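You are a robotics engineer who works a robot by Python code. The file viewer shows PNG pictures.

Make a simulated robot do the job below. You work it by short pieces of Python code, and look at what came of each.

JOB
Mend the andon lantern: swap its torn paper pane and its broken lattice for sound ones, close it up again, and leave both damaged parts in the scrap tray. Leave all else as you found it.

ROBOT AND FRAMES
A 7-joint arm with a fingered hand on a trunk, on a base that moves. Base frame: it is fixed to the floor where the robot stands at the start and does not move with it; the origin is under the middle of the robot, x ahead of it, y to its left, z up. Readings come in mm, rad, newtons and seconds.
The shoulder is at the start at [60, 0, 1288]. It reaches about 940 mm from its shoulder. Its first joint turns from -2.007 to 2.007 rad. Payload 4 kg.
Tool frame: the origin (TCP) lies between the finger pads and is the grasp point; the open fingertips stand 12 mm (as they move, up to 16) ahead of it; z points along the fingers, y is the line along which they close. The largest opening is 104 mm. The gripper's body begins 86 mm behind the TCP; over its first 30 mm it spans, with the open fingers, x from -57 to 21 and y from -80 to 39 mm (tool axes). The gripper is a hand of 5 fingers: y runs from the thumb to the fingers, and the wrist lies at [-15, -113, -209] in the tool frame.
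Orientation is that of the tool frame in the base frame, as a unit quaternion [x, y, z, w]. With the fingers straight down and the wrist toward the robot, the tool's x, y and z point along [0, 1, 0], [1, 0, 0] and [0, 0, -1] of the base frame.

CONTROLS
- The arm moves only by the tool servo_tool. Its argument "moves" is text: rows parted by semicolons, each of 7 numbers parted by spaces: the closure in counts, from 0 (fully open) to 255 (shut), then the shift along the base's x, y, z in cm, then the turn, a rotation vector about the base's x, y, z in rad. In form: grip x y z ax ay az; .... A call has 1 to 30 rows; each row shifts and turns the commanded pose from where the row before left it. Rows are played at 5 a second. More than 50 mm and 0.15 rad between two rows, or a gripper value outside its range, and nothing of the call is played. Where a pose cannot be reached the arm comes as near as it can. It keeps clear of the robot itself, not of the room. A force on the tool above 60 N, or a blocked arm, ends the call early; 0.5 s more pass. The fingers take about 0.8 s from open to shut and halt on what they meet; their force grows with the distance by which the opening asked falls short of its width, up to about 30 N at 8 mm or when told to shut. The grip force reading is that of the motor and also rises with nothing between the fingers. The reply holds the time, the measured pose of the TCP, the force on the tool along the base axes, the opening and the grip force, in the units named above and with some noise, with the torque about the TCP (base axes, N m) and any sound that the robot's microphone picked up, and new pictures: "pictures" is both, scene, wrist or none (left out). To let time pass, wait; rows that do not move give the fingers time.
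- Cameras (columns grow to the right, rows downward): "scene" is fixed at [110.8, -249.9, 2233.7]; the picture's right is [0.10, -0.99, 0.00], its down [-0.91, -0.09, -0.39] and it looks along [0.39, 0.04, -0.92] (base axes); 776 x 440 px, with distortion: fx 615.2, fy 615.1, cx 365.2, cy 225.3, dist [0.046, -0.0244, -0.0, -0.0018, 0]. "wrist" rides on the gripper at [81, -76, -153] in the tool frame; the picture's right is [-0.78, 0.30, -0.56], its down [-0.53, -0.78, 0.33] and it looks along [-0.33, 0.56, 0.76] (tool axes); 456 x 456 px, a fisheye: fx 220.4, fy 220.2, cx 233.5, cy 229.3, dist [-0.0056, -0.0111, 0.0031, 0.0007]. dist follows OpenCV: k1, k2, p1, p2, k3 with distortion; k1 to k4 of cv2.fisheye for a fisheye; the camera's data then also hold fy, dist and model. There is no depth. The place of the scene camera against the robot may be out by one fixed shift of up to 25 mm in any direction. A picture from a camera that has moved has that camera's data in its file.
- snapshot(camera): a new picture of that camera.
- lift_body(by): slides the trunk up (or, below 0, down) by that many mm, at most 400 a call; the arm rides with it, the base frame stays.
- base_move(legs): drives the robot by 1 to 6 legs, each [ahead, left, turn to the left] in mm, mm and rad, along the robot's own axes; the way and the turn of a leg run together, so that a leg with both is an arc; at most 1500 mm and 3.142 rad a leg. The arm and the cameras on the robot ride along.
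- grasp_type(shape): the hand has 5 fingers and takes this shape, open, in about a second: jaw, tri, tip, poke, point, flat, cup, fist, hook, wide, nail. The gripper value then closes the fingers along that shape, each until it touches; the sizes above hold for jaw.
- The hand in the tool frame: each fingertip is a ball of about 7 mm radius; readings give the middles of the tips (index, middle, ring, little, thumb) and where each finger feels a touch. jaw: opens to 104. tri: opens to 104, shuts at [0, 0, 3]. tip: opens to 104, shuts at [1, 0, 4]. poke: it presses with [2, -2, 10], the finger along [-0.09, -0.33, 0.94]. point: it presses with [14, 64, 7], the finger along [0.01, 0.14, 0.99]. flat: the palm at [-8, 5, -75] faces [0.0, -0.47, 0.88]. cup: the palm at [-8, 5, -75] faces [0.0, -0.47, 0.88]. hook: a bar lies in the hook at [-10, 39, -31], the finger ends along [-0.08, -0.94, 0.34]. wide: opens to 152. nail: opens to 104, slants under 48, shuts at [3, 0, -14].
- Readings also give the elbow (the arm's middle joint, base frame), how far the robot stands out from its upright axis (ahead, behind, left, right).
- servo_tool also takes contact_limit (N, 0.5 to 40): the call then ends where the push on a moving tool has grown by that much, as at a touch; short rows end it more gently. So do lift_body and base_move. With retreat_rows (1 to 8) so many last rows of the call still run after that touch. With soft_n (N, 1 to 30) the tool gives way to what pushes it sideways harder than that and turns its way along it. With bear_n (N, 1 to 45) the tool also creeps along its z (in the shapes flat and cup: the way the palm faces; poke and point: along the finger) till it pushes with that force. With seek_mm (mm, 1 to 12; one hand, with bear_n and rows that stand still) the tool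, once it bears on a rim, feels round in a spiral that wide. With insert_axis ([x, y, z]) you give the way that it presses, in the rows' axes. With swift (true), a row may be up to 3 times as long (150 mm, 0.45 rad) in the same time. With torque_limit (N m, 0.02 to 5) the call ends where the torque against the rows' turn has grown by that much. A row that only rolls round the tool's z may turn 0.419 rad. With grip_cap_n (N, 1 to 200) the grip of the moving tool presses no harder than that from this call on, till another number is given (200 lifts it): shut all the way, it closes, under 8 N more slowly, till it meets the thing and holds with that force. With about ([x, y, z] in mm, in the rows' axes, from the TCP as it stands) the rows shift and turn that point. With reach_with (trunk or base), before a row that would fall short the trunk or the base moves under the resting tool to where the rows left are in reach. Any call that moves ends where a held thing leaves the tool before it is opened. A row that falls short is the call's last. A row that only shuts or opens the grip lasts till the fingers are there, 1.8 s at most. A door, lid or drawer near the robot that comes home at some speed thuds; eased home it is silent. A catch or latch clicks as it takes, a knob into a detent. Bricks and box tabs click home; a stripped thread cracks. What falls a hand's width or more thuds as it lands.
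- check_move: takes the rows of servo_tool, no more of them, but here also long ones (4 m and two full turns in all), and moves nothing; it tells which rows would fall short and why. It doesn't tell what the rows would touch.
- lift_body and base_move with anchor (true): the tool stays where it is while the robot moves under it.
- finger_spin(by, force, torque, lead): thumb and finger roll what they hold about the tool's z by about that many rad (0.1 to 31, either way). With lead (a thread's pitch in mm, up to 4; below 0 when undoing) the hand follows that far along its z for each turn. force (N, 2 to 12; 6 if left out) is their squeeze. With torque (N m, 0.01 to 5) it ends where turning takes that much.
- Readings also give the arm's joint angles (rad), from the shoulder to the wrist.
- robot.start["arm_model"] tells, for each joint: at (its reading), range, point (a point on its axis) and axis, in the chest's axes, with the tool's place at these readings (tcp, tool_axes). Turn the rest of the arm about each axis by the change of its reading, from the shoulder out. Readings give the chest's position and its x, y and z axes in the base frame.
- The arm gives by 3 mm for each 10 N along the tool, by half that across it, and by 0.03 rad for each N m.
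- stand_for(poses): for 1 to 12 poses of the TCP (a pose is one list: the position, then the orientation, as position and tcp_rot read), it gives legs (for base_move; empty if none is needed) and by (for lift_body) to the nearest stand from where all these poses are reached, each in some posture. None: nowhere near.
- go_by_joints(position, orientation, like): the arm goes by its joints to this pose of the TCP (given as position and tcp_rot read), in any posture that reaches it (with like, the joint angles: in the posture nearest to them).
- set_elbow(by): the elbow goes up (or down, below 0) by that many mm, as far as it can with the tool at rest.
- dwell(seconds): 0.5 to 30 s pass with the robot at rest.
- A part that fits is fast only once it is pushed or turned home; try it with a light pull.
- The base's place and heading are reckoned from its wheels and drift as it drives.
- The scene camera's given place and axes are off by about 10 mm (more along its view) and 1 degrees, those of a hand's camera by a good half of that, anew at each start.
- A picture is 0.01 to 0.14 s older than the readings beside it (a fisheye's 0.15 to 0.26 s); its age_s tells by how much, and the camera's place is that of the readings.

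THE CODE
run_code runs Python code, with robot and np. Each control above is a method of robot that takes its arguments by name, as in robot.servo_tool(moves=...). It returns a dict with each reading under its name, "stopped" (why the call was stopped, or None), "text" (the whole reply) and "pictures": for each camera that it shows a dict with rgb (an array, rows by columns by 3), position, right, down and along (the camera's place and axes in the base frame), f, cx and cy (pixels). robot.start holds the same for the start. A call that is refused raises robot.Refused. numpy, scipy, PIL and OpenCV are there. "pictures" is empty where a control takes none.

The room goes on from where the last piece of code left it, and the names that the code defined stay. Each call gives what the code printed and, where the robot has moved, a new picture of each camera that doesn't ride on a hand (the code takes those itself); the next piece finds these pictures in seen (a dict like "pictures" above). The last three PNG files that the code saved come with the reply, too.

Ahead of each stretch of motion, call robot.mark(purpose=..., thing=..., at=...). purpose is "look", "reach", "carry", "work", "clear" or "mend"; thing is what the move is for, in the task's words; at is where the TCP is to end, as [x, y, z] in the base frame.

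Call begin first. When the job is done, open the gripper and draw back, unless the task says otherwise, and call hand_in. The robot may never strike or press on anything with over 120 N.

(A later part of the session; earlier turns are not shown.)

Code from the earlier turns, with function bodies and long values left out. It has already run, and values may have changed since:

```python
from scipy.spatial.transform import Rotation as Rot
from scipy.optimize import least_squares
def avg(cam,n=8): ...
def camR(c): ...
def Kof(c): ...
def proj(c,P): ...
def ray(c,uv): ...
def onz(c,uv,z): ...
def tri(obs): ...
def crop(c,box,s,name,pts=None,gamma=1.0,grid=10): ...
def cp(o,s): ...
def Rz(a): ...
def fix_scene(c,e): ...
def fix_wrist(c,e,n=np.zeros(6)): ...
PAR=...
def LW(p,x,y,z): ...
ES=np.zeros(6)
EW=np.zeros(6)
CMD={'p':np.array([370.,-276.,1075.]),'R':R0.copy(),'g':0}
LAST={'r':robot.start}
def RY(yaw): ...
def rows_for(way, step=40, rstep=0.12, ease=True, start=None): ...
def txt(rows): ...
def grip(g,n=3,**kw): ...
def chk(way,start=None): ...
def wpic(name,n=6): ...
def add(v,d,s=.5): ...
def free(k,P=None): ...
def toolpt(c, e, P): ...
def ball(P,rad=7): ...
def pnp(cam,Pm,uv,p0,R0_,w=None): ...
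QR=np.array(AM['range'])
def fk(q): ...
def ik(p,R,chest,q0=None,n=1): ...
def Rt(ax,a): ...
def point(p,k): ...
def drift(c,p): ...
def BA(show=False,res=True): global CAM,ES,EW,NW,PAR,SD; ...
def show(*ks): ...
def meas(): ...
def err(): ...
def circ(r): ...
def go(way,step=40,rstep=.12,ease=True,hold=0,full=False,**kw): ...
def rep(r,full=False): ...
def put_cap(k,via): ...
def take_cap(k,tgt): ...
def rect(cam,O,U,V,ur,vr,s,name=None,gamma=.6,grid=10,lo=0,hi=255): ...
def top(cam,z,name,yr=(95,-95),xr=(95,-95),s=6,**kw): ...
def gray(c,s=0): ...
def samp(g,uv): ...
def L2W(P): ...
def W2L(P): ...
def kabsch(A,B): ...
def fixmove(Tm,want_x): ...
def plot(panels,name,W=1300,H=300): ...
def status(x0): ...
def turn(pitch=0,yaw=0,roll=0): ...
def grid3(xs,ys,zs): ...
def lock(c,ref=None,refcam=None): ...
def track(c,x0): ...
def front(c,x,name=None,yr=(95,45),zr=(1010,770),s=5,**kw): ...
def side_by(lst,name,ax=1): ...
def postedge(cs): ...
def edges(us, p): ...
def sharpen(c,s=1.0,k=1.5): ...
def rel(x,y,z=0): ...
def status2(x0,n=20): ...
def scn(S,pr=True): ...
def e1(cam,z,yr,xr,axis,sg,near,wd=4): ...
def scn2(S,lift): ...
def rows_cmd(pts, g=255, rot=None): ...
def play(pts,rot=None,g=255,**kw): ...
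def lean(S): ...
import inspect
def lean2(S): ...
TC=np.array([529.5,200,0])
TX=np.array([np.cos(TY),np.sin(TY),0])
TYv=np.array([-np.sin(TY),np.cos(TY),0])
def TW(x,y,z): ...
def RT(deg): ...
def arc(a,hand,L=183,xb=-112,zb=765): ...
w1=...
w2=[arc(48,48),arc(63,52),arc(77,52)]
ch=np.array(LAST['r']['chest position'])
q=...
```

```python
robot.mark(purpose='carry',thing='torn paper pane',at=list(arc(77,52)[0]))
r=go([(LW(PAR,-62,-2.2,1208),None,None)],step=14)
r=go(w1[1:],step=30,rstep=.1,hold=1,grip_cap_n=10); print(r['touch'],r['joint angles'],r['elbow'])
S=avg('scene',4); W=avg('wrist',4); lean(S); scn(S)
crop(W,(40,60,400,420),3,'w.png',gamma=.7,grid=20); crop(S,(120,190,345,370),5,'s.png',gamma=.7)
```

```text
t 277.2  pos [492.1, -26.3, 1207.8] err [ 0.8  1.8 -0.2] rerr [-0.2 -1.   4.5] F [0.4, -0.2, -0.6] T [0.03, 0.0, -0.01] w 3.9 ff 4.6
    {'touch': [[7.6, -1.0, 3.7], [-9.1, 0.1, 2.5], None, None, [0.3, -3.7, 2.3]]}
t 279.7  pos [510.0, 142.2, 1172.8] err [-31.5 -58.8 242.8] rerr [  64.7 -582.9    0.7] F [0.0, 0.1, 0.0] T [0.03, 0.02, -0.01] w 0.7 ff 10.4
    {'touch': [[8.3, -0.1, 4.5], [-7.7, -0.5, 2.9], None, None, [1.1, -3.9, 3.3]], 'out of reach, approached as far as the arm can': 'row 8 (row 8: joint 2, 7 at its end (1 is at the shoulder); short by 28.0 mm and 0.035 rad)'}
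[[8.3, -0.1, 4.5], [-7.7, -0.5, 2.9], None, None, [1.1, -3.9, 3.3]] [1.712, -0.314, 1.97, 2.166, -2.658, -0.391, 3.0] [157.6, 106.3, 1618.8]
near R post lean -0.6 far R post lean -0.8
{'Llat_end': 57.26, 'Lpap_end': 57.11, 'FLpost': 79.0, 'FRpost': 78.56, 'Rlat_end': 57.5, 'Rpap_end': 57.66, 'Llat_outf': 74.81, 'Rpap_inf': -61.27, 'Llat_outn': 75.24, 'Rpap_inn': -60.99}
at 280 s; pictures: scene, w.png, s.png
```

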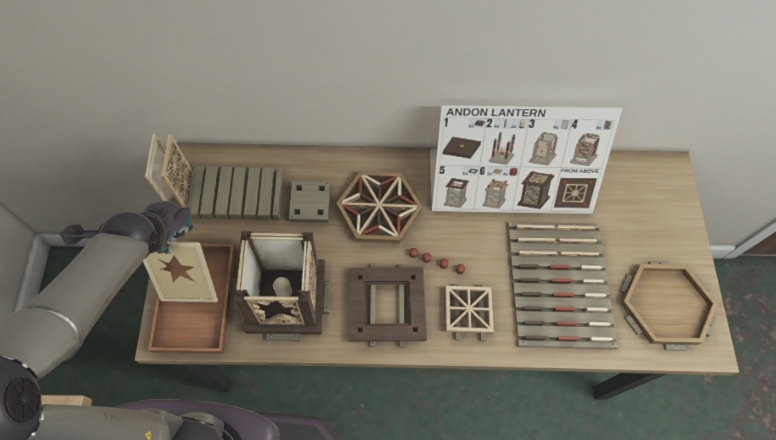

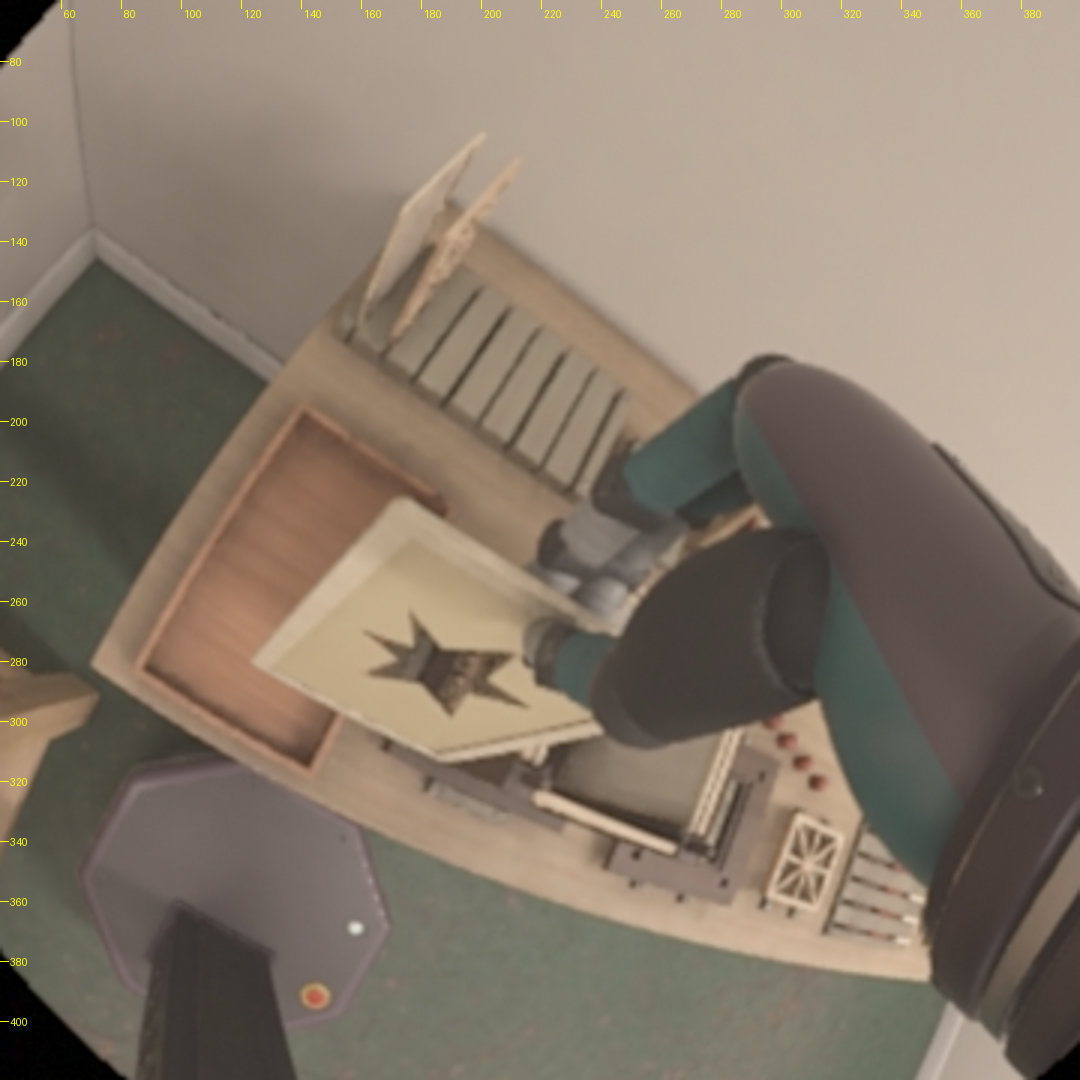

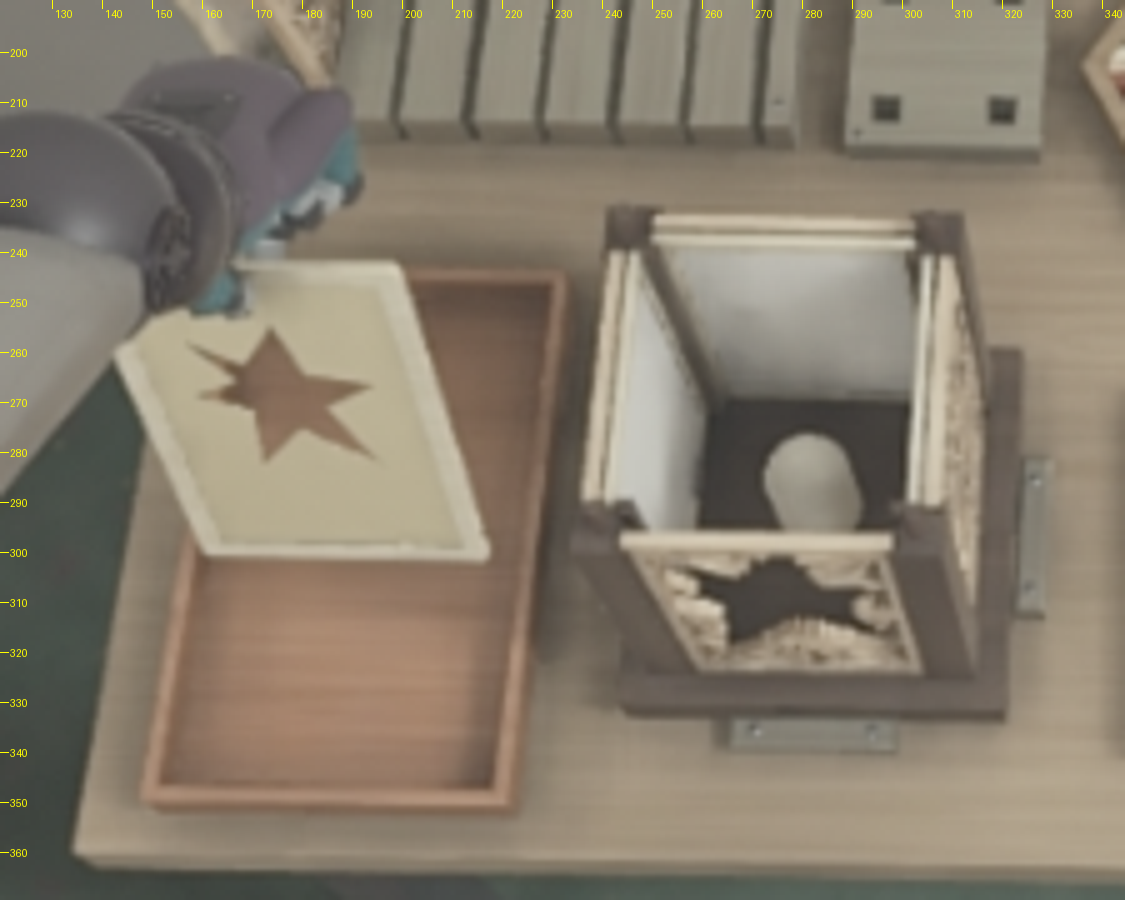

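```python
def sync():
    r=LAST['r']; CMD['p']=np.array(r['position'],float); CMD['R']=Rot.from_quat(r['tcp_rot']).as_matrix()
sync()
qa=np.array(LAST['r']['joint angles']); ch=np.array(LAST['r']['chest position'])
PANE=np.array([[57,-2,-14],[-57,-2,-14],[57,-8,183],[-57,-8,183]],float)
def simj(qa,qb,n=11):
    for t in np.linspace(0,1,n):
        q=qa+(qb-qa)*t; p,R,pts=fk(q); p=p+ch; C=p+PANE@R.T
        print(round(t,1),np.round(p),'bottom',np.round(C[2]),np.round(C[3]),'elbow',np.round(pts[3]+ch))
for tgt,R in ((TW(0,0,1100),RT(-25)),(TW(10,0,1000),RT(-35))):
    qb,e,m,el=ik(tgt,R,ch,[-0.3,0.4,0,1.9,0,0.5,0]); print(np.round(qb,2),e,m,el); simj(qa,qb)
```

```text
[-0.5  0.5 -0.1  1.9 -0.1  0.6  0.4] 0.0008223809376687149 0.7913111576458294 [ 294.2   86.8 1590. ]
0.0 [ 509.  144. 1174.] bottom [469. 200. 995.] [479.  87. 993.] elbow [ 158.  110. 1619.]
0.1 [ 543.  182. 1234.] bottom [ 534.  262. 1060.] [ 553.  151. 1045.] elbow [ 137.   82. 1626.]
0.2 [ 571.  201. 1289.] bottom [ 587.  301. 1127.] [ 612.  193. 1102.] elbow [ 128.   52. 1632.]
0.3 [ 595.  202. 1328.] bottom [ 631.  316. 1178.] [ 655.  209. 1146.] elbow [ 132.   22. 1635.]
0.4 [ 616.  193. 1341.] bottom [ 663.  311. 1197.] [ 681.  204. 1161.] elbow [ 147.   -2. 1636.]
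0.5 [ 631.  181. 1325.] bottom [ 679.  297. 1180.] [ 688.  190. 1142.] elbow [ 172.  -17. 1634.]
0.6 [ 635.  173. 1286.] bottom [ 672.  282. 1133.] [ 672.  173. 1098.] elbow [ 203.  -21. 1630.]
0.7 [ 625.  172. 1234.] bottom [ 638.  269. 1070.] [ 632.  159. 1043.] elbow [ 234.  -12. 1623.]
0.8 [ 601.  177. 1180.] bottom [ 580.  260. 1009.] [574. 148. 993.] elbow [ 263.   10. 1614.]
0.9 [ 567.  186. 1134.] bottom [510. 253. 964.] [510. 140. 957.] elbow [ 284.   44. 1603.]
1.0 [ 530.  200. 1100.] bottom [440. 250. 938.] [450. 136. 938.] elbow [ 294.   87. 1590.]
[-0.4  0.8  0.1  1.7 -0.1  0.6  0.4] 0.0005819220178855544 0.9674456718823705 [ 386.    94.2 1520.5]
0.0 [ 509.  144. 1174.] bottom [469. 200. 995.] [479.  87. 993.] elbow [ 158.  110. 1619.]
0.1 [ 550.  185. 1245.] bottom [ 542.  271. 1073.] [ 562.  160. 1055.] elbow [ 138.   72. 1629.]
0.2 [ 583.  203. 1309.] bottom [ 601.  313. 1153.] [ 627.  207. 1122.] elbow [ 135.   31. 1634.]
0.3 [ 613.  200. 1349.] bottom [ 651.  326. 1209.] [ 675.  222. 1169.] elbow [ 148.   -7. 1635.]
0.4 [ 642.  186. 1355.] bottom [ 690.  318. 1224.] [ 707.  216. 1177.] elbow [ 175.  -37. 1632.]
0.5 [ 665.  173. 1325.] bottom [ 711.  304. 1192.] [ 717.  201. 1143.] elbow [ 213.  -54. 1624.]
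0.6 [ 674.  169. 1266.] bottom [ 703.  292. 1122.] [ 699.  188. 1077.] elbow [ 258.  -55. 1611.]
0.7 [ 662.  173. 1191.] bottom [ 662.  285. 1036.] [ 651.  177. 1000.] elbow [ 302.  -40. 1594.]
0.8 [ 631.  182. 1116.] bottom [592. 277. 954.] [581. 166. 932.] elbow [ 342.   -8. 1573.]
0.9 [ 587.  192. 1051.] bottom [506. 265. 893.] [503. 151. 883.] elbow [ 371.   38. 1549.]
1.0 [ 539.  201. 1000.] bottom [424. 248. 855.] [433. 135. 855.] elbow [ 386.   94. 1520.]
at 280 s; pictures: none, as the robot has not moved
```

```python
robot.mark(purpose='mend',thing='torn paper pane (arm posture)',at=list(TW(0,0,1100)))
def gj(p,R,like):
    r=robot.go_by_joints(position=[float(x) for x in p],orientation=[float(x) for x in Rot.from_matrix(R).as_quat()],like=[float(x) for x in like])
    CMD['p']=np.array(p,float); CMD['R']=R.copy(); rep(r); print(r['joint angles'],r['elbow']); return r
tgt,R=TW(0,0,1100),RT(-25)
qb,e,m,el=ik(tgt,R,ch,[-0.3,0.4,0,1.9,0,0.5,0])
try: r=gj(tgt,R,qb)
except robot.Refused as ex: print('refused',ex)
```

```text
refused it found no way there; nothing moved
at 280 s; pictures: scene
```

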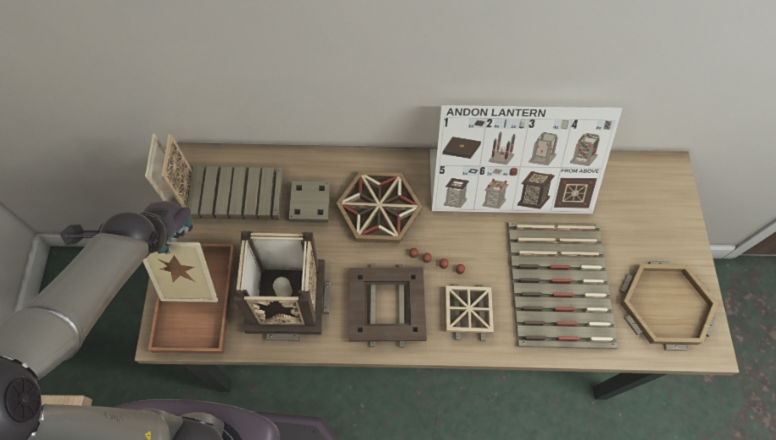

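```python
def ikq(p,R,ch,qs,w=3):
    qs=np.array(qs,float)
    def f(q):
        a,B,_=fk(q); return np.r_[(a+ch-p),300*Rot.from_matrix(B@R.T).as_rotvec(),w*.1*(q-qs)]
    s=least_squares(f,np.clip(qs,QR[:,0]+1e-3,QR[:,1]-1e-3),bounds=(QR[:,0],QR[:,1]),max_nfev=60); return s.x,np.linalg.norm(s.fun[:6])
def dev(qa,qb):
    P=np.array([fk(qa+(qb-qa)*t)[0] for t in np.linspace(0,1,21)]); a,b=P[0],P[-1]; d=b-a
    t=np.clip((P-a)@d/(d@d),0,1); return np.max(np.linalg.norm(P-a-t[:,None]*d,axis=1)),min(a[2],b[2])-P[:,2].min()
for tgt,deg in ((TW(0,0,1160),-18),(TW(0,0,1130),-20),(TW(20,0,1150),-20),(TW(40,0,1180),-20),(TW(0,0,1100),-25)):
    for q0 in (-0.5,0.0,0.4):
        qb,e=ikq(tgt,RT(deg),ch,[q0,0.3,0.5+q0,2.0,-0.2,0.4,0.5]); print(tgt,deg,np.round(qb,2),round(e,2),np.round(dev(qa,qb)))
```

```text
[ 529.5  200.  1160. ] -18 [-0.5  0.3 -0.   1.9 -0.2  0.6  0.6] 0.0 [200.   0.]
[ 529.5  200.  1160. ] -18 [-0.2  0.4  0.3  1.9 -0.4  0.6  0.7] 0.0 [198.   0.]
[ 529.5  200.  1160. ] -18 [ 0.   0.4  0.6  1.9 -0.6  0.7  0.9] 0.0 [198.   0.]
[ 529.5  200.  1130. ] -20 [-0.5  0.4 -0.   1.9 -0.2  0.6  0.5] 0.0 [199.   0.]
[ 529.5  200.  1130. ] -20 [-0.2  0.4  0.3  1.9 -0.5  0.6  0.7] 0.0 [200.   0.]
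[ 529.5  200.  1130. ] -20 [-0.   0.5  0.6  1.9 -0.6  0.6  0.9] 0.0 [201.   0.]
[ 549.4  201.7 1150. ] -20 [-0.5  0.4 -0.   1.8 -0.2  0.6  0.5] 0.0 [216.   0.]
[ 549.4  201.7 1150. ] -20 [-0.2  0.4  0.3  1.8 -0.4  0.7  0.7] 0.0 [216.   0.]
[ 549.4  201.7 1150. ] -20 [ 0.   0.5  0.6  1.8 -0.6  0.7  0.8] 0.0 [217.   0.]
[ 569.4  203.3 1180. ] -20 [-0.4  0.4 -0.   1.7 -0.1  0.7  0.5] 0.0 [211.   0.]
[ 569.4  203.3 1180. ] -20 [-0.1  0.4  0.4  1.7 -0.4  0.8  0.6] 0.0 [211.   0.]
[ 569.4  203.3 1180. ] -20 [ 0.1  0.5  0.6  1.7 -0.6  0.8  0.8] 0.0 [212.   0.]
[ 529.5  200.  1100. ] -25 [-0.5  0.5  0.   1.9 -0.1  0.6  0.5] 0.0 [205.   0.]
[ 529.5  200.  1100. ] -25 [-0.2  0.5  0.3  1.9 -0.4  0.6  0.7] 0.0 [207.   0.]
[ 529.5  200.  1100. ] -25 [-0.   0.6  0.5  1.9 -0.6  0.7  0.8] 0.0 [209.   0.]
at 280 s; pictures: none, as the robot has not moved
```

```python
tgt,R=TW(-5,-5,1140),RT(-10)
qb,e=ikq(tgt,R,ch,[-0.5,0.3,0,2.0,-0.2,0.4,0.5]); print(np.round(qb,2),e,dev(qa,qb)); simj(qa,qb,6)
if dev(qa,qb)[0]<192:
    robot.mark(purpose='mend',thing='torn paper pane (arm posture)',at=list(tgt))
    try: r=gj(tgt,R,qb)
    except robot.Refused as ex: print('refused',ex)
```

```text
[-0.7  0.3 -0.2  2.1 -0.4  0.4  0.8] 0.0005923674438512048 (np.float64(171.43372774745438), np.float64(0.0))
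0.0 [ 509.  144. 1174.] bottom [469. 200. 995.] [479.  87. 993.] elbow [ 158.  110. 1619.]
0.2 [ 548.  200. 1266.] bottom [ 553.  294. 1098.] [ 577.  185. 1077.] elbow [ 122.   64. 1630.]
0.4 [ 576.  212. 1314.] bottom [ 606.  327. 1164.] [ 631.  221. 1131.] elbow [ 128.   17. 1635.]
0.6 [ 591.  203. 1287.] bottom [ 621.  316. 1135.] [ 636.  208. 1100.] elbow [ 166.   -4. 1635.]
0.8 [ 574.  196. 1210.] bottom [ 574.  286. 1040.] [ 580.  174. 1019.] elbow [ 210.   16. 1629.]
1.0 [ 525.  195. 1140.] bottom [481. 248. 961.] [490. 135. 961.] elbow [ 230.   72. 1618.]
refused it found no way there; nothing moved
at 280 s; pictures: scene
```

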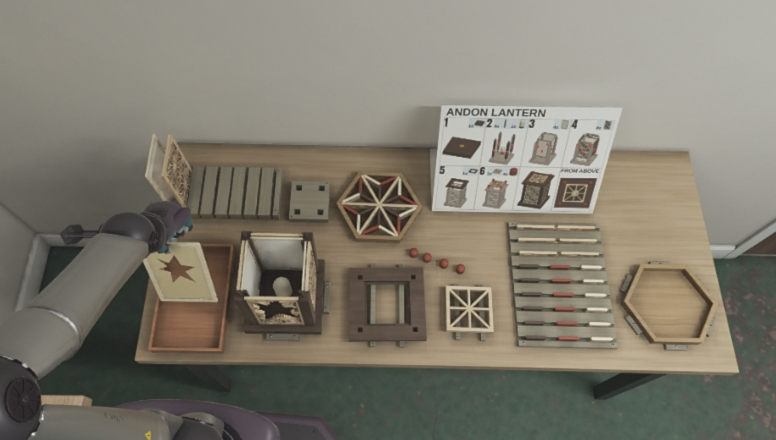

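```python
done=False
for t in (0.8,0.7,0.6):
    q=qa+(qb-qa)*t; p,R,_=fk(q); p=p+ch; print(t,np.round(q,2),p,dev(qa,q))
    try:
        robot.mark(purpose='mend',thing='torn paper pane (arm posture)',at=list(p)); r=gj(p,R,q); done=True; break
    except robot.Refused as ex: print('refused',ex)
```

```text
0.8 [-0.2  0.2  0.2  2.1 -0.8  0.2  1.2] [ 573.8  196.2 1209.7] (np.float64(106.2419293617537), np.float64(0.0))
refused it found no way there; nothing moved
0.7 [ 0.   0.1  0.5  2.1 -1.1  0.1  1.4] [ 587.4  198.7 1250.9] (np.float64(65.79320556138589), np.float64(0.0))
refused it found no way there; nothing moved
0.6 [ 0.3  0.1  0.7  2.1 -1.3  0.1  1.6] [ 591.2  202.6 1286.8] (np.float64(32.71546644489754), np.float64(0.0))
refused it found no way there; nothing moved
at 280 s; pictures: scene
```

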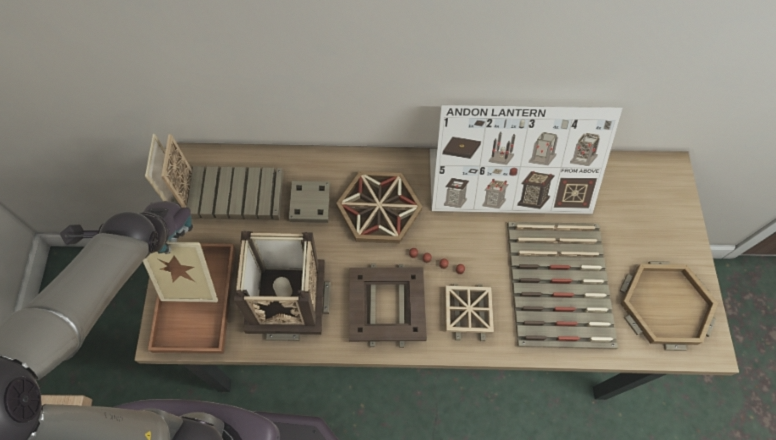

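```python
way=[]
for t in (0.07,0.14):
    p,R,_=fk(qa+(qb-qa)*t); way.append((p+ch,R,None))
robot.mark(purpose='mend',thing='torn paper pane (arm posture)',at=list(way[-1][0]))
r=go(way,step=30,rstep=.08); print(r['joint angles'],r['elbow'],np.round(qa+(qb-qa)*.14,2))
```

```text
t 282.4  pos [539.3, 188.1, 1240.5] err [ 0.9 -0.3  0.4] rerr [-2.6 -1.  -1.5] F [0.5, 0.3, -0.1] T [-0.01, -0.01, 0.02] w 0.7 ff 10.5
    {'touch': [[9.1, 0.0, 3.4], [-7.8, 0.7, 2.6], None, None, [1.2, -4.2, 3.2]]}
[1.351, -0.201, 1.658, 2.15, -2.435, -0.272, 2.773] [126.9, 67.8, 1628.3] [ 1.4 -0.2  1.7  2.1 -2.3 -0.3  2.7]
at 282 s; pictures: scene
```

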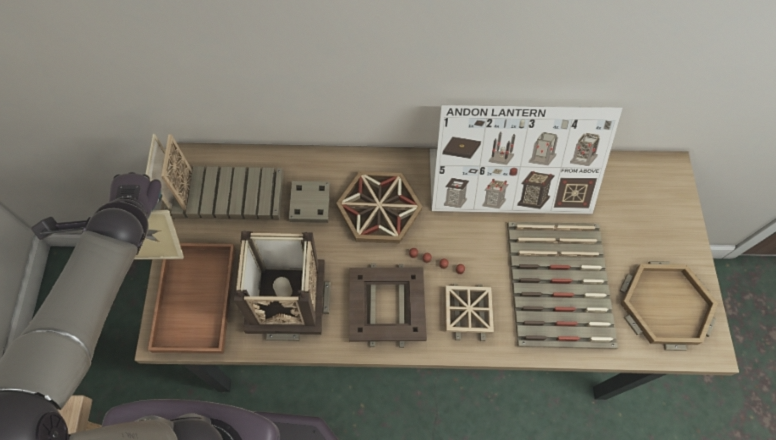

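```python
qa=np.array(LAST['r']['joint angles']); ch=np.array(LAST['r']['chest position'])
for tgt,deg in ((TW(0,0,1100),-22),(TW(-5,-5,1140),-12)):
    R=RT(deg); qb,e=ikq(tgt,R,ch,[-0.5,0.4,0,2.0,-0.1,0.5,0.4]); print(np.round(qb,2),e,dev(qa,qb)); simj(qa,qb,6)
    try:
        robot.mark(purpose='mend',thing='torn paper pane (arm posture)',at=list(tgt)); r=gj(tgt,R,qb); break
    except robot.Refused as ex: print('refused',ex)
```

```text
[-0.5  0.5 -0.1  1.9 -0.1  0.5  0.5] 0.00011000620277841681 (np.float64(107.984405598742), np.float64(0.0))
0.0 [ 537.  190. 1242.] bottom [ 530.  273. 1069.] [ 552.  162. 1053.] elbow [ 128.   71. 1628.]
0.2 [ 579.  210. 1314.] bottom [ 606.  323. 1161.] [ 632.  217. 1129.] elbow [ 131.   20. 1635.]
0.4 [ 613.  197. 1318.] bottom [ 654.  316. 1173.] [ 670.  210. 1135.] elbow [ 165.  -13. 1634.]
0.6 [ 621.  184. 1254.] bottom [ 644.  290. 1096.] [ 645.  180. 1064.] elbow [ 216.  -14. 1627.]
0.8 [ 588.  185. 1167.] bottom [562. 266. 994.] [560. 153. 980.] elbow [ 264.   20. 1613.]
1.0 [ 529.  200. 1100.] bottom [449. 251. 933.] [459. 137. 933.] elbow [ 287.   85. 1593.]
refused it found no way there; nothing moved
[-0.7  0.3 -0.2  2.  -0.3  0.4  0.7] 0.0005474071203678047 (np.float64(88.91832227396951), np.float64(0.0))
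0.0 [ 537.  190. 1242.] bottom [ 530.  273. 1069.] [ 552.  162. 1053.] elbow [ 128.   71. 1628.]
0.2 [ 566.  212. 1302.] bottom [ 588.  321. 1146.] [ 615.  215. 1117.] elbow [ 124.   29. 1634.]
0.4 [ 590.  207. 1311.] bottom [ 625.  323. 1163.] [ 645.  217. 1128.] elbow [ 147.    0. 1635.]
0.6 [ 596.  196. 1265.] bottom [ 621.  302. 1107.] [ 630.  192. 1077.] elbow [ 184.   -3. 1633.]
0.8 [ 571.  191. 1196.] bottom [ 563.  273. 1023.] [ 567.  160. 1006.] elbow [ 219.   23. 1626.]
1.0 [ 525.  195. 1140.] bottom [474. 248. 963.] [484. 134. 963.] elbow [ 233.   73. 1616.]
refused it found no way there; nothing moved
at 282 s; pictures: scene
```

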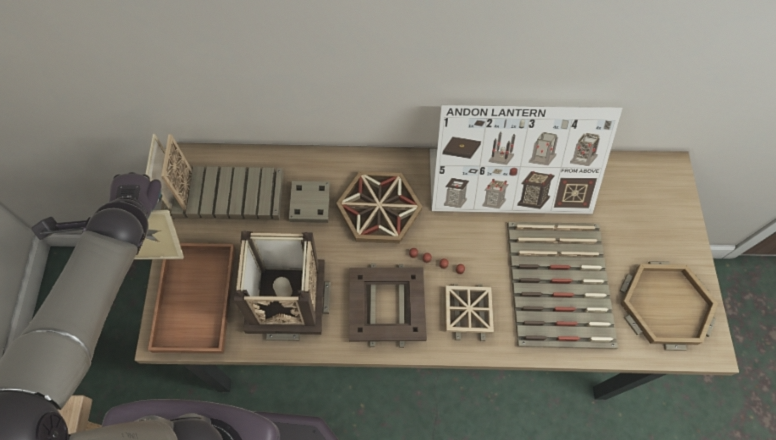

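```python
def jac(q):
    p,R,_=fk(q); J=np.zeros((6,7))
    for i in range(7):
        d=np.zeros(7); d[i]=1e-5; p2,R2,_=fk(q+d); J[:3,i]=(p2-p)/1e-5; J[3:,i]=300*Rot.from_matrix(R2@R.T).as_rotvec()/1e-5
    return J
def selfmotion(q,n=60,h=.08):
    p0,R0,_=fk(q); prev=None; out=[]
    for k in range(n):
        J=jac(q); v=np.linalg.svd(J)[2][-1]
        if prev is None: v=v*np.sign(v[1])
        elif v@prev<0: v=-v
        prev=v; q=q+h*v
        for _ in range(2):
            p,R,_2=fk(q); q=q+np.linalg.pinv(jac(q))@np.r_[p0-p,300*Rot.from_matrix(R0@R.T).as_rotvec()]
        if k%5==4: print(np.round(q,2),np.round(fk(q)[2][3]+ch))
np.set_printoptions(precision=2,suppress=True)
selfmotion(qa)
```

```text
[ 1.41 -0.13  1.76  2.15 -2.71 -0.23  3.02] [ 136.   47. 1632.]
[ 1.55 -0.08  1.92  2.15 -2.96 -0.22  3.24] [ 142.   30. 1634.]
[ 1.77 -0.05  2.16  2.15 -3.12 -0.21  3.39] [ 146.   19. 1635.]
[ 2.03 -0.04  2.43  2.15 -3.21 -0.21  3.47] [ 149.   14. 1635.]
[ 2.31 -0.03  2.71  2.15 -3.27 -0.22  3.52] [ 150.   10. 1635.]
[ 2.59 -0.03  3.    2.15 -3.31 -0.22  3.56] [ 151.    8. 1635.]
[ 2.86 -0.03  3.28  2.15 -3.35 -0.22  3.6 ] [ 152.    5. 1635.]
[ 3.14 -0.03  3.56  2.15 -3.39 -0.22  3.64] [ 154.    2. 1635.]
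[ 3.42 -0.04  3.84  2.15 -3.44 -0.22  3.69] [ 155.   -1. 1635.]
[ 3.68 -0.05  4.12  2.15 -3.52 -0.23  3.76] [ 158.   -7. 1635.]
[ 3.92 -0.08  4.37  2.15 -3.67 -0.24  3.89] [ 163.  -17. 1634.]
[ 4.07 -0.14  4.55  2.15 -3.9  -0.28  4.09] [ 173.  -38. 1632.]
at 282 s; pictures: none, as the robot has not moved
```

```python
def track(q,way,start=None,step=8,pr=5,k0=0.0):
    rows,end=rows_for(way,step,.03,False,start); s0=start or CMD; p=s0['p'].copy(); R=s0['R'].copy(); q=np.array(q,float)
    mid=QR.mean(1); half=(QR[:,1]-QR[:,0])/2
    for i,(g,d,w) in enumerate(rows):
        p=p+10*d; R=Rot.from_rotvec(w).as_matrix()@R
        for it in range(3):
            a,B,pts=fk(q); J=jac(q); Jp=J.T@np.linalg.inv(J@J.T+25*np.eye(6))
            q=q+Jp@np.r_[p-a-ch,300*Rot.from_matrix(R@B.T).as_rotvec()]+(np.eye(7)-np.linalg.pinv(J)@J)@(-k0*((q-mid)/half)**3)
            q=np.clip(q,QR[:,0],QR[:,1])
        a,B,pts=fk(q)
        if i%pr==pr-1 or i==len(rows)-1: print(np.round(p),np.round(q,2),'e',round(np.linalg.norm(p-a-ch),1),'elbow',np.round(pts[3]+ch))
    return q
for tgt,deg in (([530,170,1235],12),([520,190,1200],15),([540,190,1250],18)):
    print(tgt,deg); q=track(qa,[(tgt,RT(deg),None)],pr=100); selfmotion(q,35,.1)
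```

```text
[530, 170, 1235] 12
[ 530.  170. 1235.] [ 1.13 -0.31  1.47  2.25 -2.46 -0.14  2.93] e 4.9 elbow [  97.  100. 1618.]
[ 1.11 -0.26  1.48  2.25 -2.82 -0.12  3.27] [ 103.   84. 1623.]
[ 1.1  -0.22  1.48  2.25 -3.18 -0.11  3.61] [ 108.   71. 1627.]
[ 1.08 -0.18  1.48  2.25 -3.54 -0.12  3.96] [ 113.   58. 1629.]
[ 1.05 -0.13  1.48  2.25 -3.9  -0.15  4.29] [ 121.   41. 1632.]
[ 0.9  -0.04  1.37  2.25 -4.22 -0.22  4.57] [ 134.   14. 1635.]
[ 0.55 -0.02  1.04  2.25 -4.28 -0.25  4.62] [ 138.    5. 1635.]
[ 0.19 -0.01  0.68  2.25 -4.3  -0.25  4.64] [ 139.    3. 1635.]
[520, 190, 1200] 15
[ 520.  190. 1200.] [ 1.25 -0.31  1.73  2.31 -2.3   0.07  2.87] e 9.3 elbow [ 109.  105. 1618.]
[ 1.29 -0.25  1.8   2.31 -1.98  0.13  2.52] [ 119.   86. 1624.]
[ 1.52 -0.14  2.08  2.31 -1.82  0.24  2.3 ] [ 140.   51. 1632.]
[ 1.85 -0.09  2.44  2.31 -1.8   0.3   2.25] [ 152.   33. 1634.]
[ 2.2  -0.07  2.8   2.31 -1.79  0.33  2.23] [ 158.   23. 1634.]
[ 2.55 -0.07  3.15  2.31 -1.79  0.36  2.21] [ 163.   16. 1634.]
[ 2.89 -0.08  3.51  2.31 -1.78  0.38  2.19] [ 168.    9. 1634.]
[ 3.24 -0.09  3.87  2.31 -1.78  0.41  2.18] [ 175.   -1. 1634.]
[540, 190, 1250] 18
[ 540.  190. 1250.] [ 1.1  -0.31  1.49  2.24 -2.42 -0.05  2.96] e 5.3 elbow [  94.   99. 1618.]
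[ 1.09 -0.29  1.49  2.24 -2.78 -0.04  3.3 ] [  96.   93. 1620.]
[ 1.09 -0.28  1.5   2.24 -3.13 -0.04  3.65] [  98.   88. 1622.]
[ 1.09 -0.26  1.5   2.24 -3.49 -0.04  4.  ] [ 100.   83. 1623.]
[ 1.08 -0.25  1.5   2.24 -3.85 -0.05  4.35] [ 103.   77. 1625.]
[ 1.07 -0.21  1.51  2.24 -4.21 -0.08  4.7 ] [ 108.   66. 1628.]
[ 1.03 -0.08  1.53  2.24 -4.56 -0.2   4.99] [ 128.   27. 1634.]
[ 0.73 -0.01  1.27  2.24 -4.63 -0.28  5.02] [ 141.    4. 1635.]
at 282 s; pictures: none, as the robot has not moved
```

```python
q1=np.array([0.15, 0.014, -0.077, 2.417, -1.803, -0.199, 1.567]); p,R,_=fk(q1)
q2=np.array([1.712, -0.314, 1.97, 2.166, -2.658, -0.391, 3.0]); p2,R2,_=fk(q2); p3,R3,_=fk(qa)
for k0 in (0,0.02,0.1):
    print('k0',k0)
    track(q1,[w1[0],w1[1],(p2+ch,R2,None)],start=dict(p=p+ch,R=R,g=255),pr=100,k0=k0)
    track(q2,[(p3+ch,R3,None)],start=dict(p=p2+ch,R=R2,g=255),pr=100,k0=k0)
qb,e=ikq(TW(0,0,1100),RT(-22),ch,[-0.5,0.4,0,2.0,-0.1,0.5,0.4])
wayj=[(fk(qa+(qb-qa)*t)[0]+ch,fk(qa+(qb-qa)*t)[1],None) for t in np.linspace(.1,1,10)]
for k0 in (0,0.02,0.1):
    print('k0',k0); track(qa,wayj,pr=6,k0=k0)
```

```text
k0 0
[ 509.  143. 1174.] [ 1.71 -0.31  1.96  2.17 -2.65 -0.39  2.99] e 0.9 elbow [ 158.  110. 1618.]
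[ 537.  190. 1242.] [ 1.41 -0.13  1.75  2.15 -2.7  -0.23  3.  ] e 0.1 elbow [ 135.   48. 1632.]
k0 0.02
[ 509.  143. 1174.] [ 1.63 -0.31  1.85  2.17 -2.46 -0.44  2.83] e 14.7 elbow [ 150.  110. 1618.]
[ 537.  190. 1242.] [ 1.34 -0.24  1.62  2.15 -2.3  -0.3   2.66] e 0.0 elbow [ 123.   85. 1625.]
k0 0.1
[ 509.  143. 1174.] [ 1.58 -0.31  1.75  2.17 -2.28 -0.5   2.68] e 28.9 elbow [ 144.  111. 1618.]
[ 537.  190. 1242.] [ 1.33 -0.31  1.56  2.15 -2.08 -0.39  2.48] e 3.3 elbow [ 117.  107. 1618.]
k0 0
[ 557.  205. 1281.] [ 1.15 -0.09  1.5   2.13 -2.44 -0.16  2.75] e 0.0 elbow [ 131.   30. 1634.]
[ 585.  209. 1318.] [ 0.73 -0.02  1.09  2.09 -2.06 -0.07  2.39] e 0.0 elbow [ 138.    7. 1635.]
[ 617.  193. 1306.] [ 0.34  0.09  0.7   2.04 -1.26  0.06  1.62] e 0.1 elbow [ 174.   -9. 1634.]
[ 621.  185. 1260.] [ 0.36  0.23  0.77  2.01 -1.16  0.21  1.49] e 0.0 elbow [ 216.  -25. 1626.]
[ 610.  183. 1214.] [ 0.35  0.35  0.81  1.98 -1.1   0.36  1.39] e 0.0 elbow [ 255.  -38. 1615.]
[ 590.  185. 1171.] [ 0.31  0.46  0.83  1.95 -1.05  0.49  1.3 ] e 0.0 elbow [ 290.  -45. 1599.]
[ 562.  191. 1133.] [ 0.26  0.57  0.85  1.93 -1.01  0.62  1.21] e 0.0 elbow [ 324.  -47. 1581.]
[ 529.  200. 1100.] [ 0.21  0.67  0.86  1.9  -0.97  0.74  1.12] e 0.0 elbow [ 356.  -43. 1559.]
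k0 0.02
[ 557.  205. 1281.] [ 1.18 -0.13  1.5   2.13 -2.24 -0.2   2.58] e 0.0 elbow [ 125.   45. 1632.]
[ 585.  209. 1318.] [ 0.92 -0.03  1.27  2.09 -1.98 -0.08  2.32] e 0.0 elbow [ 136.   11. 1635.]
[ 617.  193. 1306.] [ 0.34  0.09  0.7   2.04 -1.26  0.06  1.62] e 0.1 elbow [ 174.   -9. 1634.]
[ 621.  185. 1260.] [ 0.35  0.22  0.76  2.01 -1.15  0.21  1.48] e 0.0 elbow [ 216.  -24. 1627.]
[ 610.  183. 1214.] [ 0.33  0.34  0.79  1.98 -1.08  0.35  1.38] e 0.0 elbow [ 253.  -35. 1615.]
[ 590.  185. 1171.] [ 0.29  0.45  0.8   1.95 -1.03  0.48  1.28] e 0.0 elbow [ 288.  -40. 1601.]
[ 562.  191. 1133.] [ 0.24  0.55  0.81  1.93 -0.98  0.6   1.19] e 0.0 elbow [ 321.  -40. 1584.]
[ 529.  200. 1100.] [ 0.18  0.65  0.82  1.9  -0.93  0.72  1.09] e 0.0 elbow [ 352.  -35. 1564.]
k0 0.1
[ 557.  205. 1281.] [ 1.23 -0.25  1.48  2.13 -1.94 -0.3   2.34] e 0.0 elbow [ 114.   85. 1624.]
[ 585.  209. 1318.] [ 1.13 -0.09  1.44  2.09 -1.79 -0.14  2.16] e 0.0 elbow [ 130.   30. 1634.]
[ 617.  193. 1306.] [ 0.53  0.11  0.9   2.04 -1.37  0.08  1.71] e 0.0 elbow [ 178.  -18. 1633.]
[ 621.  185. 1260.] [ 0.44  0.25  0.86  2.01 -1.22  0.24  1.54] e 0.0 elbow [ 220.  -34. 1625.]
[ 610.  183. 1214.] [ 0.36  0.35  0.83  1.98 -1.12  0.37  1.4 ] e 0.0 elbow [ 256.  -40. 1614.]
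[ 590.  185. 1171.] [ 0.29  0.45  0.8   1.95 -1.03  0.48  1.28] e 0.0 elbow [ 288.  -40. 1601.]
[ 562.  191. 1133.] [ 0.21  0.54  0.78  1.93 -0.95  0.59  1.17] e 0.0 elbow [ 318.  -35. 1586.]
[ 529.  200. 1100.] [ 0.13  0.62  0.75  1.9  -0.87  0.69  1.06] e 0.0 elbow [ 346.  -25. 1570.]
at 282 s; pictures: none, as the robot has not moved
```

```python
robot.mark(purpose='mend',thing='torn paper pane (arm posture)',at=list(TW(0,0,1100)))
r=go(wayj,step=18,rstep=.06); print(r['joint angles'],r['elbow'])
ch=np.array(r['chest position'])
wq=[(TW(3,0,1020),RT(-32),None),(TW(12,0,930),RT(-42),None)]
track(r['joint angles'],wq+w2,pr=8,k0=.01)
```

```text
t 288.5  pos [531.7, 198.6, 1098.9] err [ 2.2 -1.4 -1.1] rerr [-4.21 -3.8   5.78] F [-0.6, 0.1, -0.5] T [0.05, -0.02, -0.01] w 0.4 ff 10.0
    {'touch': [[9.6, 0.3, 3.9], [-7.8, -0.7, 3.4], None, None, [0.7, -4.4, 3.1]]}
[-1.248, 0.766, -1.038, 1.906, -2.222, -0.71, 2.803] [220.5, 231.5, 1536.6]
[ 532.  200. 1037.] [-1.12  0.96 -0.94  1.8  -2.11 -0.81  2.75] e 0.0 elbow [ 269.  261. 1484.]
[537. 201. 974.] [-1.01  1.15 -0.87  1.65 -2.04 -0.91  2.74] e 0.0 elbow [ 312.  275. 1425.]
[546. 201. 912.] [-0.92  1.36 -0.84  1.44 -2.01 -1.02  2.79] e 0.0 elbow [ 351.  275. 1358.]
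[574. 204. 857.] [-0.79  1.57 -0.85  1.11 -2.02 -1.18  2.9 ] e 0.0 elbow [ 390.  251. 1283.]
[596. 205. 806.] [-0.7   1.73 -0.88  0.85 -1.99 -1.21  2.99] e 0.0 elbow [ 408.  225. 1227.]
at 288 s; pictures: scene
```

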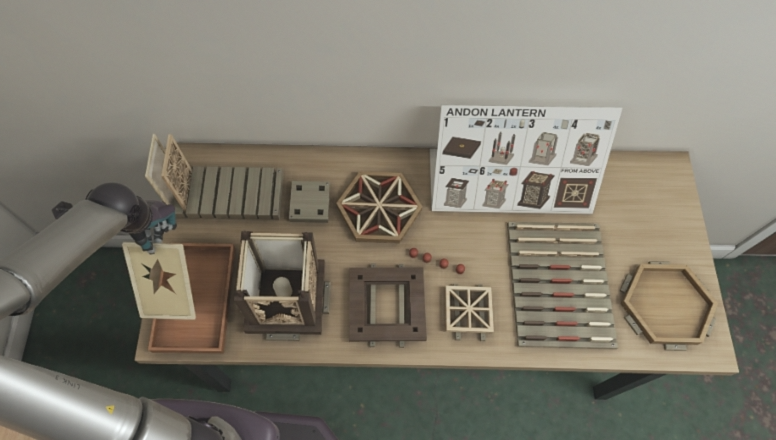

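```python
robot.mark(purpose='carry',thing='torn paper pane',at=list(arc(77,50)[0]))
r=go(wq,step=25,rstep=.08,hold=1); print(r['joint angles'],r['elbow'],r['touch'])
S=avg('scene',4); W=avg('wrist',4)
crop(W,(40,120,340,400),4,'w.png',gamma=.7,grid=20); crop(S,(110,190,300,370),5,'s.png',gamma=.7)
```

```text
t 290.7  pos [542.3, 200.3, 930.8] err [ 0.84 -0.69  0.8 ] rerr [-1.5  -6.78  7.07] F [0.7, 0.4, -0.4] T [0.03, 0.03, -0.02] w 0.2 ff 9.9
    {'touch': [[9.3, -0.6, 4.1], [-7.8, -0.8, 2.8], None, None, [1.2, -4.1, 2.9]]}
[-0.904, 1.236, -0.754, 1.529, -2.114, -0.908, 2.796] [351.7, 259.8, 1399.1] [[9.3, -0.6, 4.1], [-7.8, -0.8, 2.8], None, None, [1.2, -4.1, 2.9]]
at 291 s; pictures: scene, w.png, s.png
```

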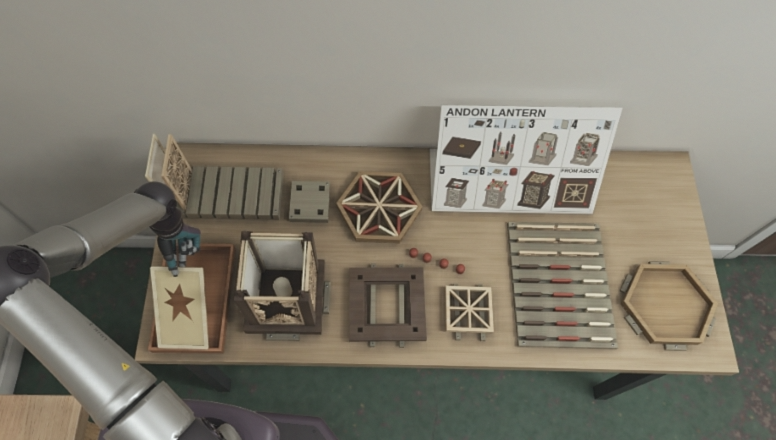

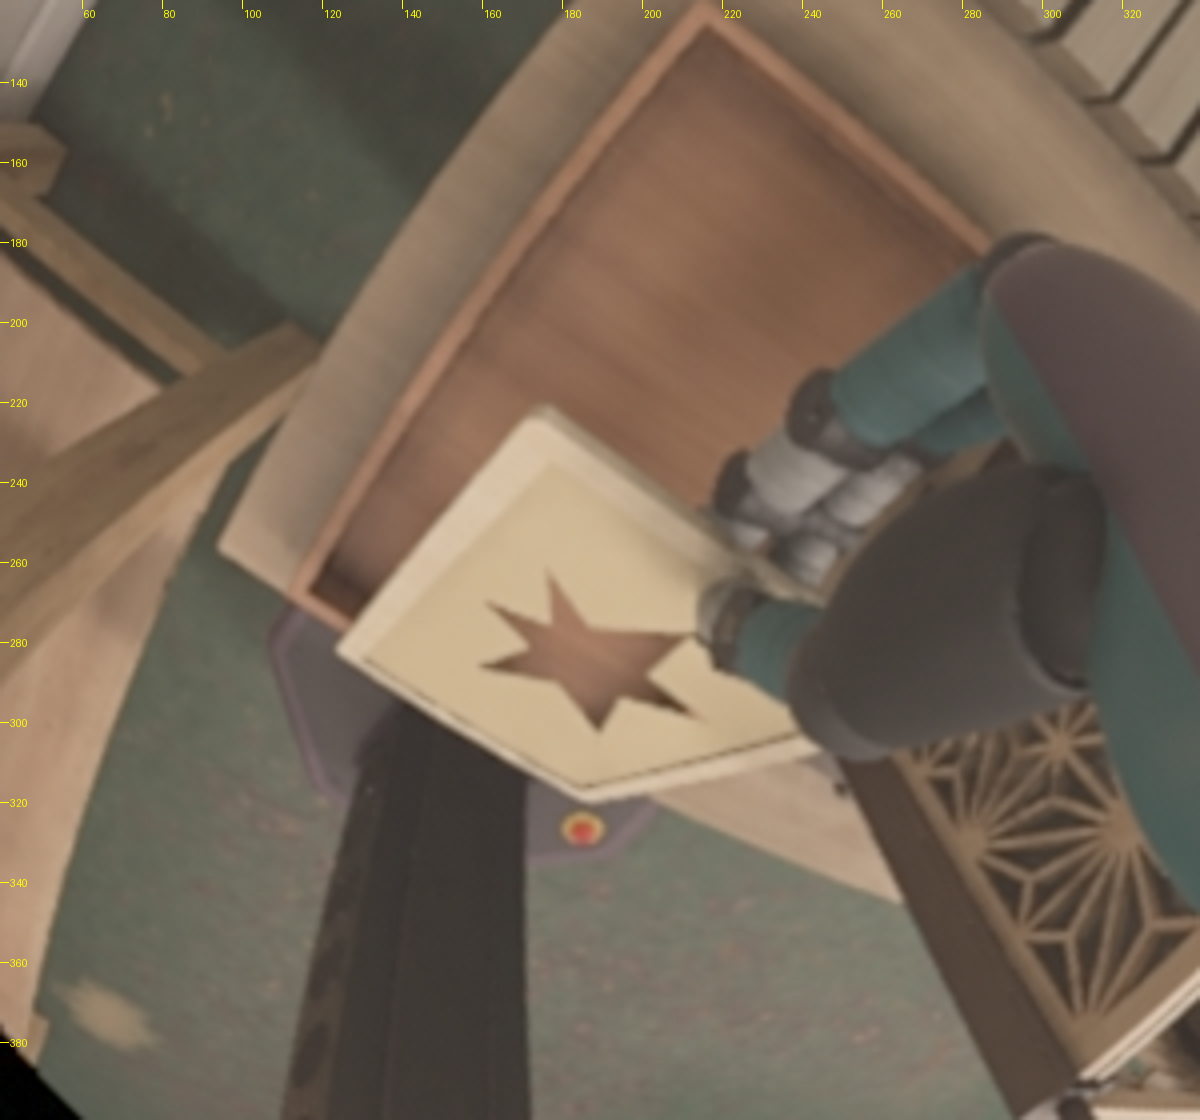

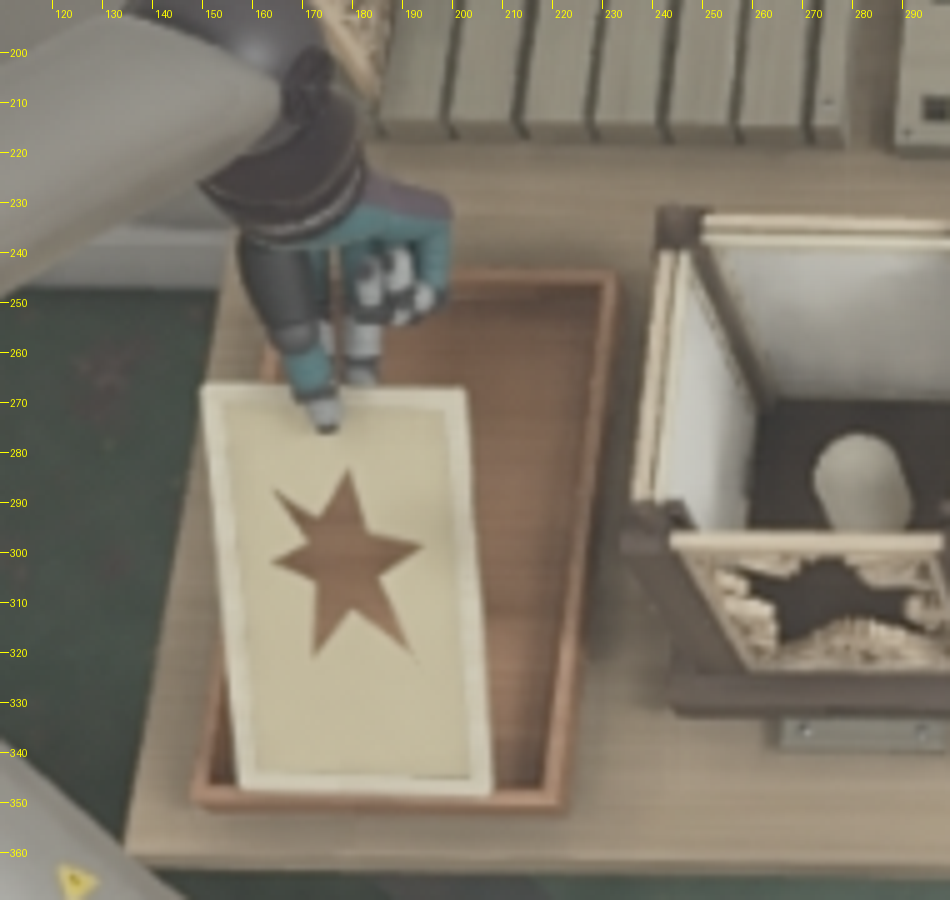

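```python
cs=fix_scene(S,ES); cw=fix_wrist(W,EW); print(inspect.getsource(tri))
def toT(p): d=np.array(p)-TC; return np.array([d@TX,d@TYv,p[2]])
Rm=Rot.from_quat(r['tcp_rot']).as_matrix()
for a,b in (((157.5,347.5),(123.5,282)),((208,348.5),(186,319.5)),((149.8,266.3),(175,222))):
    o=tri([(cs,a),(cw,b)]); P=o[0] if isinstance(o,tuple) else o; print(o,toT(P),Rm.T@(P-meas()))
for a in ((151,347),(218.5,348),(230,246.5)): print(toT(onz(cs,a,785)))
```

```text
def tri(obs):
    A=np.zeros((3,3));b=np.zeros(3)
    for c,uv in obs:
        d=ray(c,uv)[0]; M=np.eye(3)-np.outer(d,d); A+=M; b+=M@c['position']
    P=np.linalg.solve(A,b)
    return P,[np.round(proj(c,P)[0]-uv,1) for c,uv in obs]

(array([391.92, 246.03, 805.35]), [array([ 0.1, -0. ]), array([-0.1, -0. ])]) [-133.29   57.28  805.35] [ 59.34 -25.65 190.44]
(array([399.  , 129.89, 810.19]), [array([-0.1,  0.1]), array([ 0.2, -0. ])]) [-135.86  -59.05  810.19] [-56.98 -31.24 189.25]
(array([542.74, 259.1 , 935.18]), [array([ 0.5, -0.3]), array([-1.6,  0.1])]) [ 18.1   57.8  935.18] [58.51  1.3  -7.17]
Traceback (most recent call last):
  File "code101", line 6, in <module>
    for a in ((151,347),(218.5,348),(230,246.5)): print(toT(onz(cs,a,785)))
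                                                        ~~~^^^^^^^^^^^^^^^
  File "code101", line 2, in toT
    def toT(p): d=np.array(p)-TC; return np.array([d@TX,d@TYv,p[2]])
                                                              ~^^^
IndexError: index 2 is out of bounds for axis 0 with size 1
at 291 s; pictures: none, as the robot has not moved
```

```python
def arc(a,hand,L=192,xb=-112,zb=766,g=None): return (TW(xb+L*np.sin(np.radians(a)),0,zb+L*np.cos(np.radians(a))),RT(-hand),g)
r=go([(TW(36,0,918),RT(-43),None),arc(52.5,44)],step=15,rstep=.08,grip_cap_n=6)
r=go([arc(61,48),arc(70,51),arc(78,52)],step=14,rstep=.08,hold=1,grip_cap_n=4); print(r['joint angles'],r['touch'])
S=avg('scene',3); W=avg('wrist',3)
crop(W,(40,120,340,400),3.5,'w.png',gamma=.7,grid=20); crop(S,(110,190,300,370),5,'s.png',gamma=.7)
```

```text
t 292.5  pos [572.2, 202.5, 882.0] err [ 2.51 -0.84 -0.88] rerr [ 0.39 -1.66  8.44] F [0.6, 0.2, -0.3] T [0.0, 0.01, 0.0] w 1.3 ff 5.6
    {'touch': [[8.9, 0.6, 3.6], [-7.8, -1.3, 2.7], None, None, [-0.8, -4.6, 2.4]]}
t 295.5  pos [606.8, 205.3, 806.2] err [ 1.76 -0.98  0.28] rerr [-1.39 -2.48  4.27] F [0.0, 0.1, 0.8] T [0.01, 0.05, -0.02] w 0.4 ff 3.6
    {'touch': [[10.5, 1.8, -2.1], [-8.9, 0.0, 1.9], None, None, [-0.2, -6.1, 5.3]]}
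[-0.677, 1.759, -0.902, 0.787, -1.979, -1.229, 3.014] [[10.5, 1.8, -2.1], [-8.9, 0.0, 1.9], None, None, [-0.2, -6.1, 5.3]]
at 295 s; pictures: scene, w.png, s.png
```

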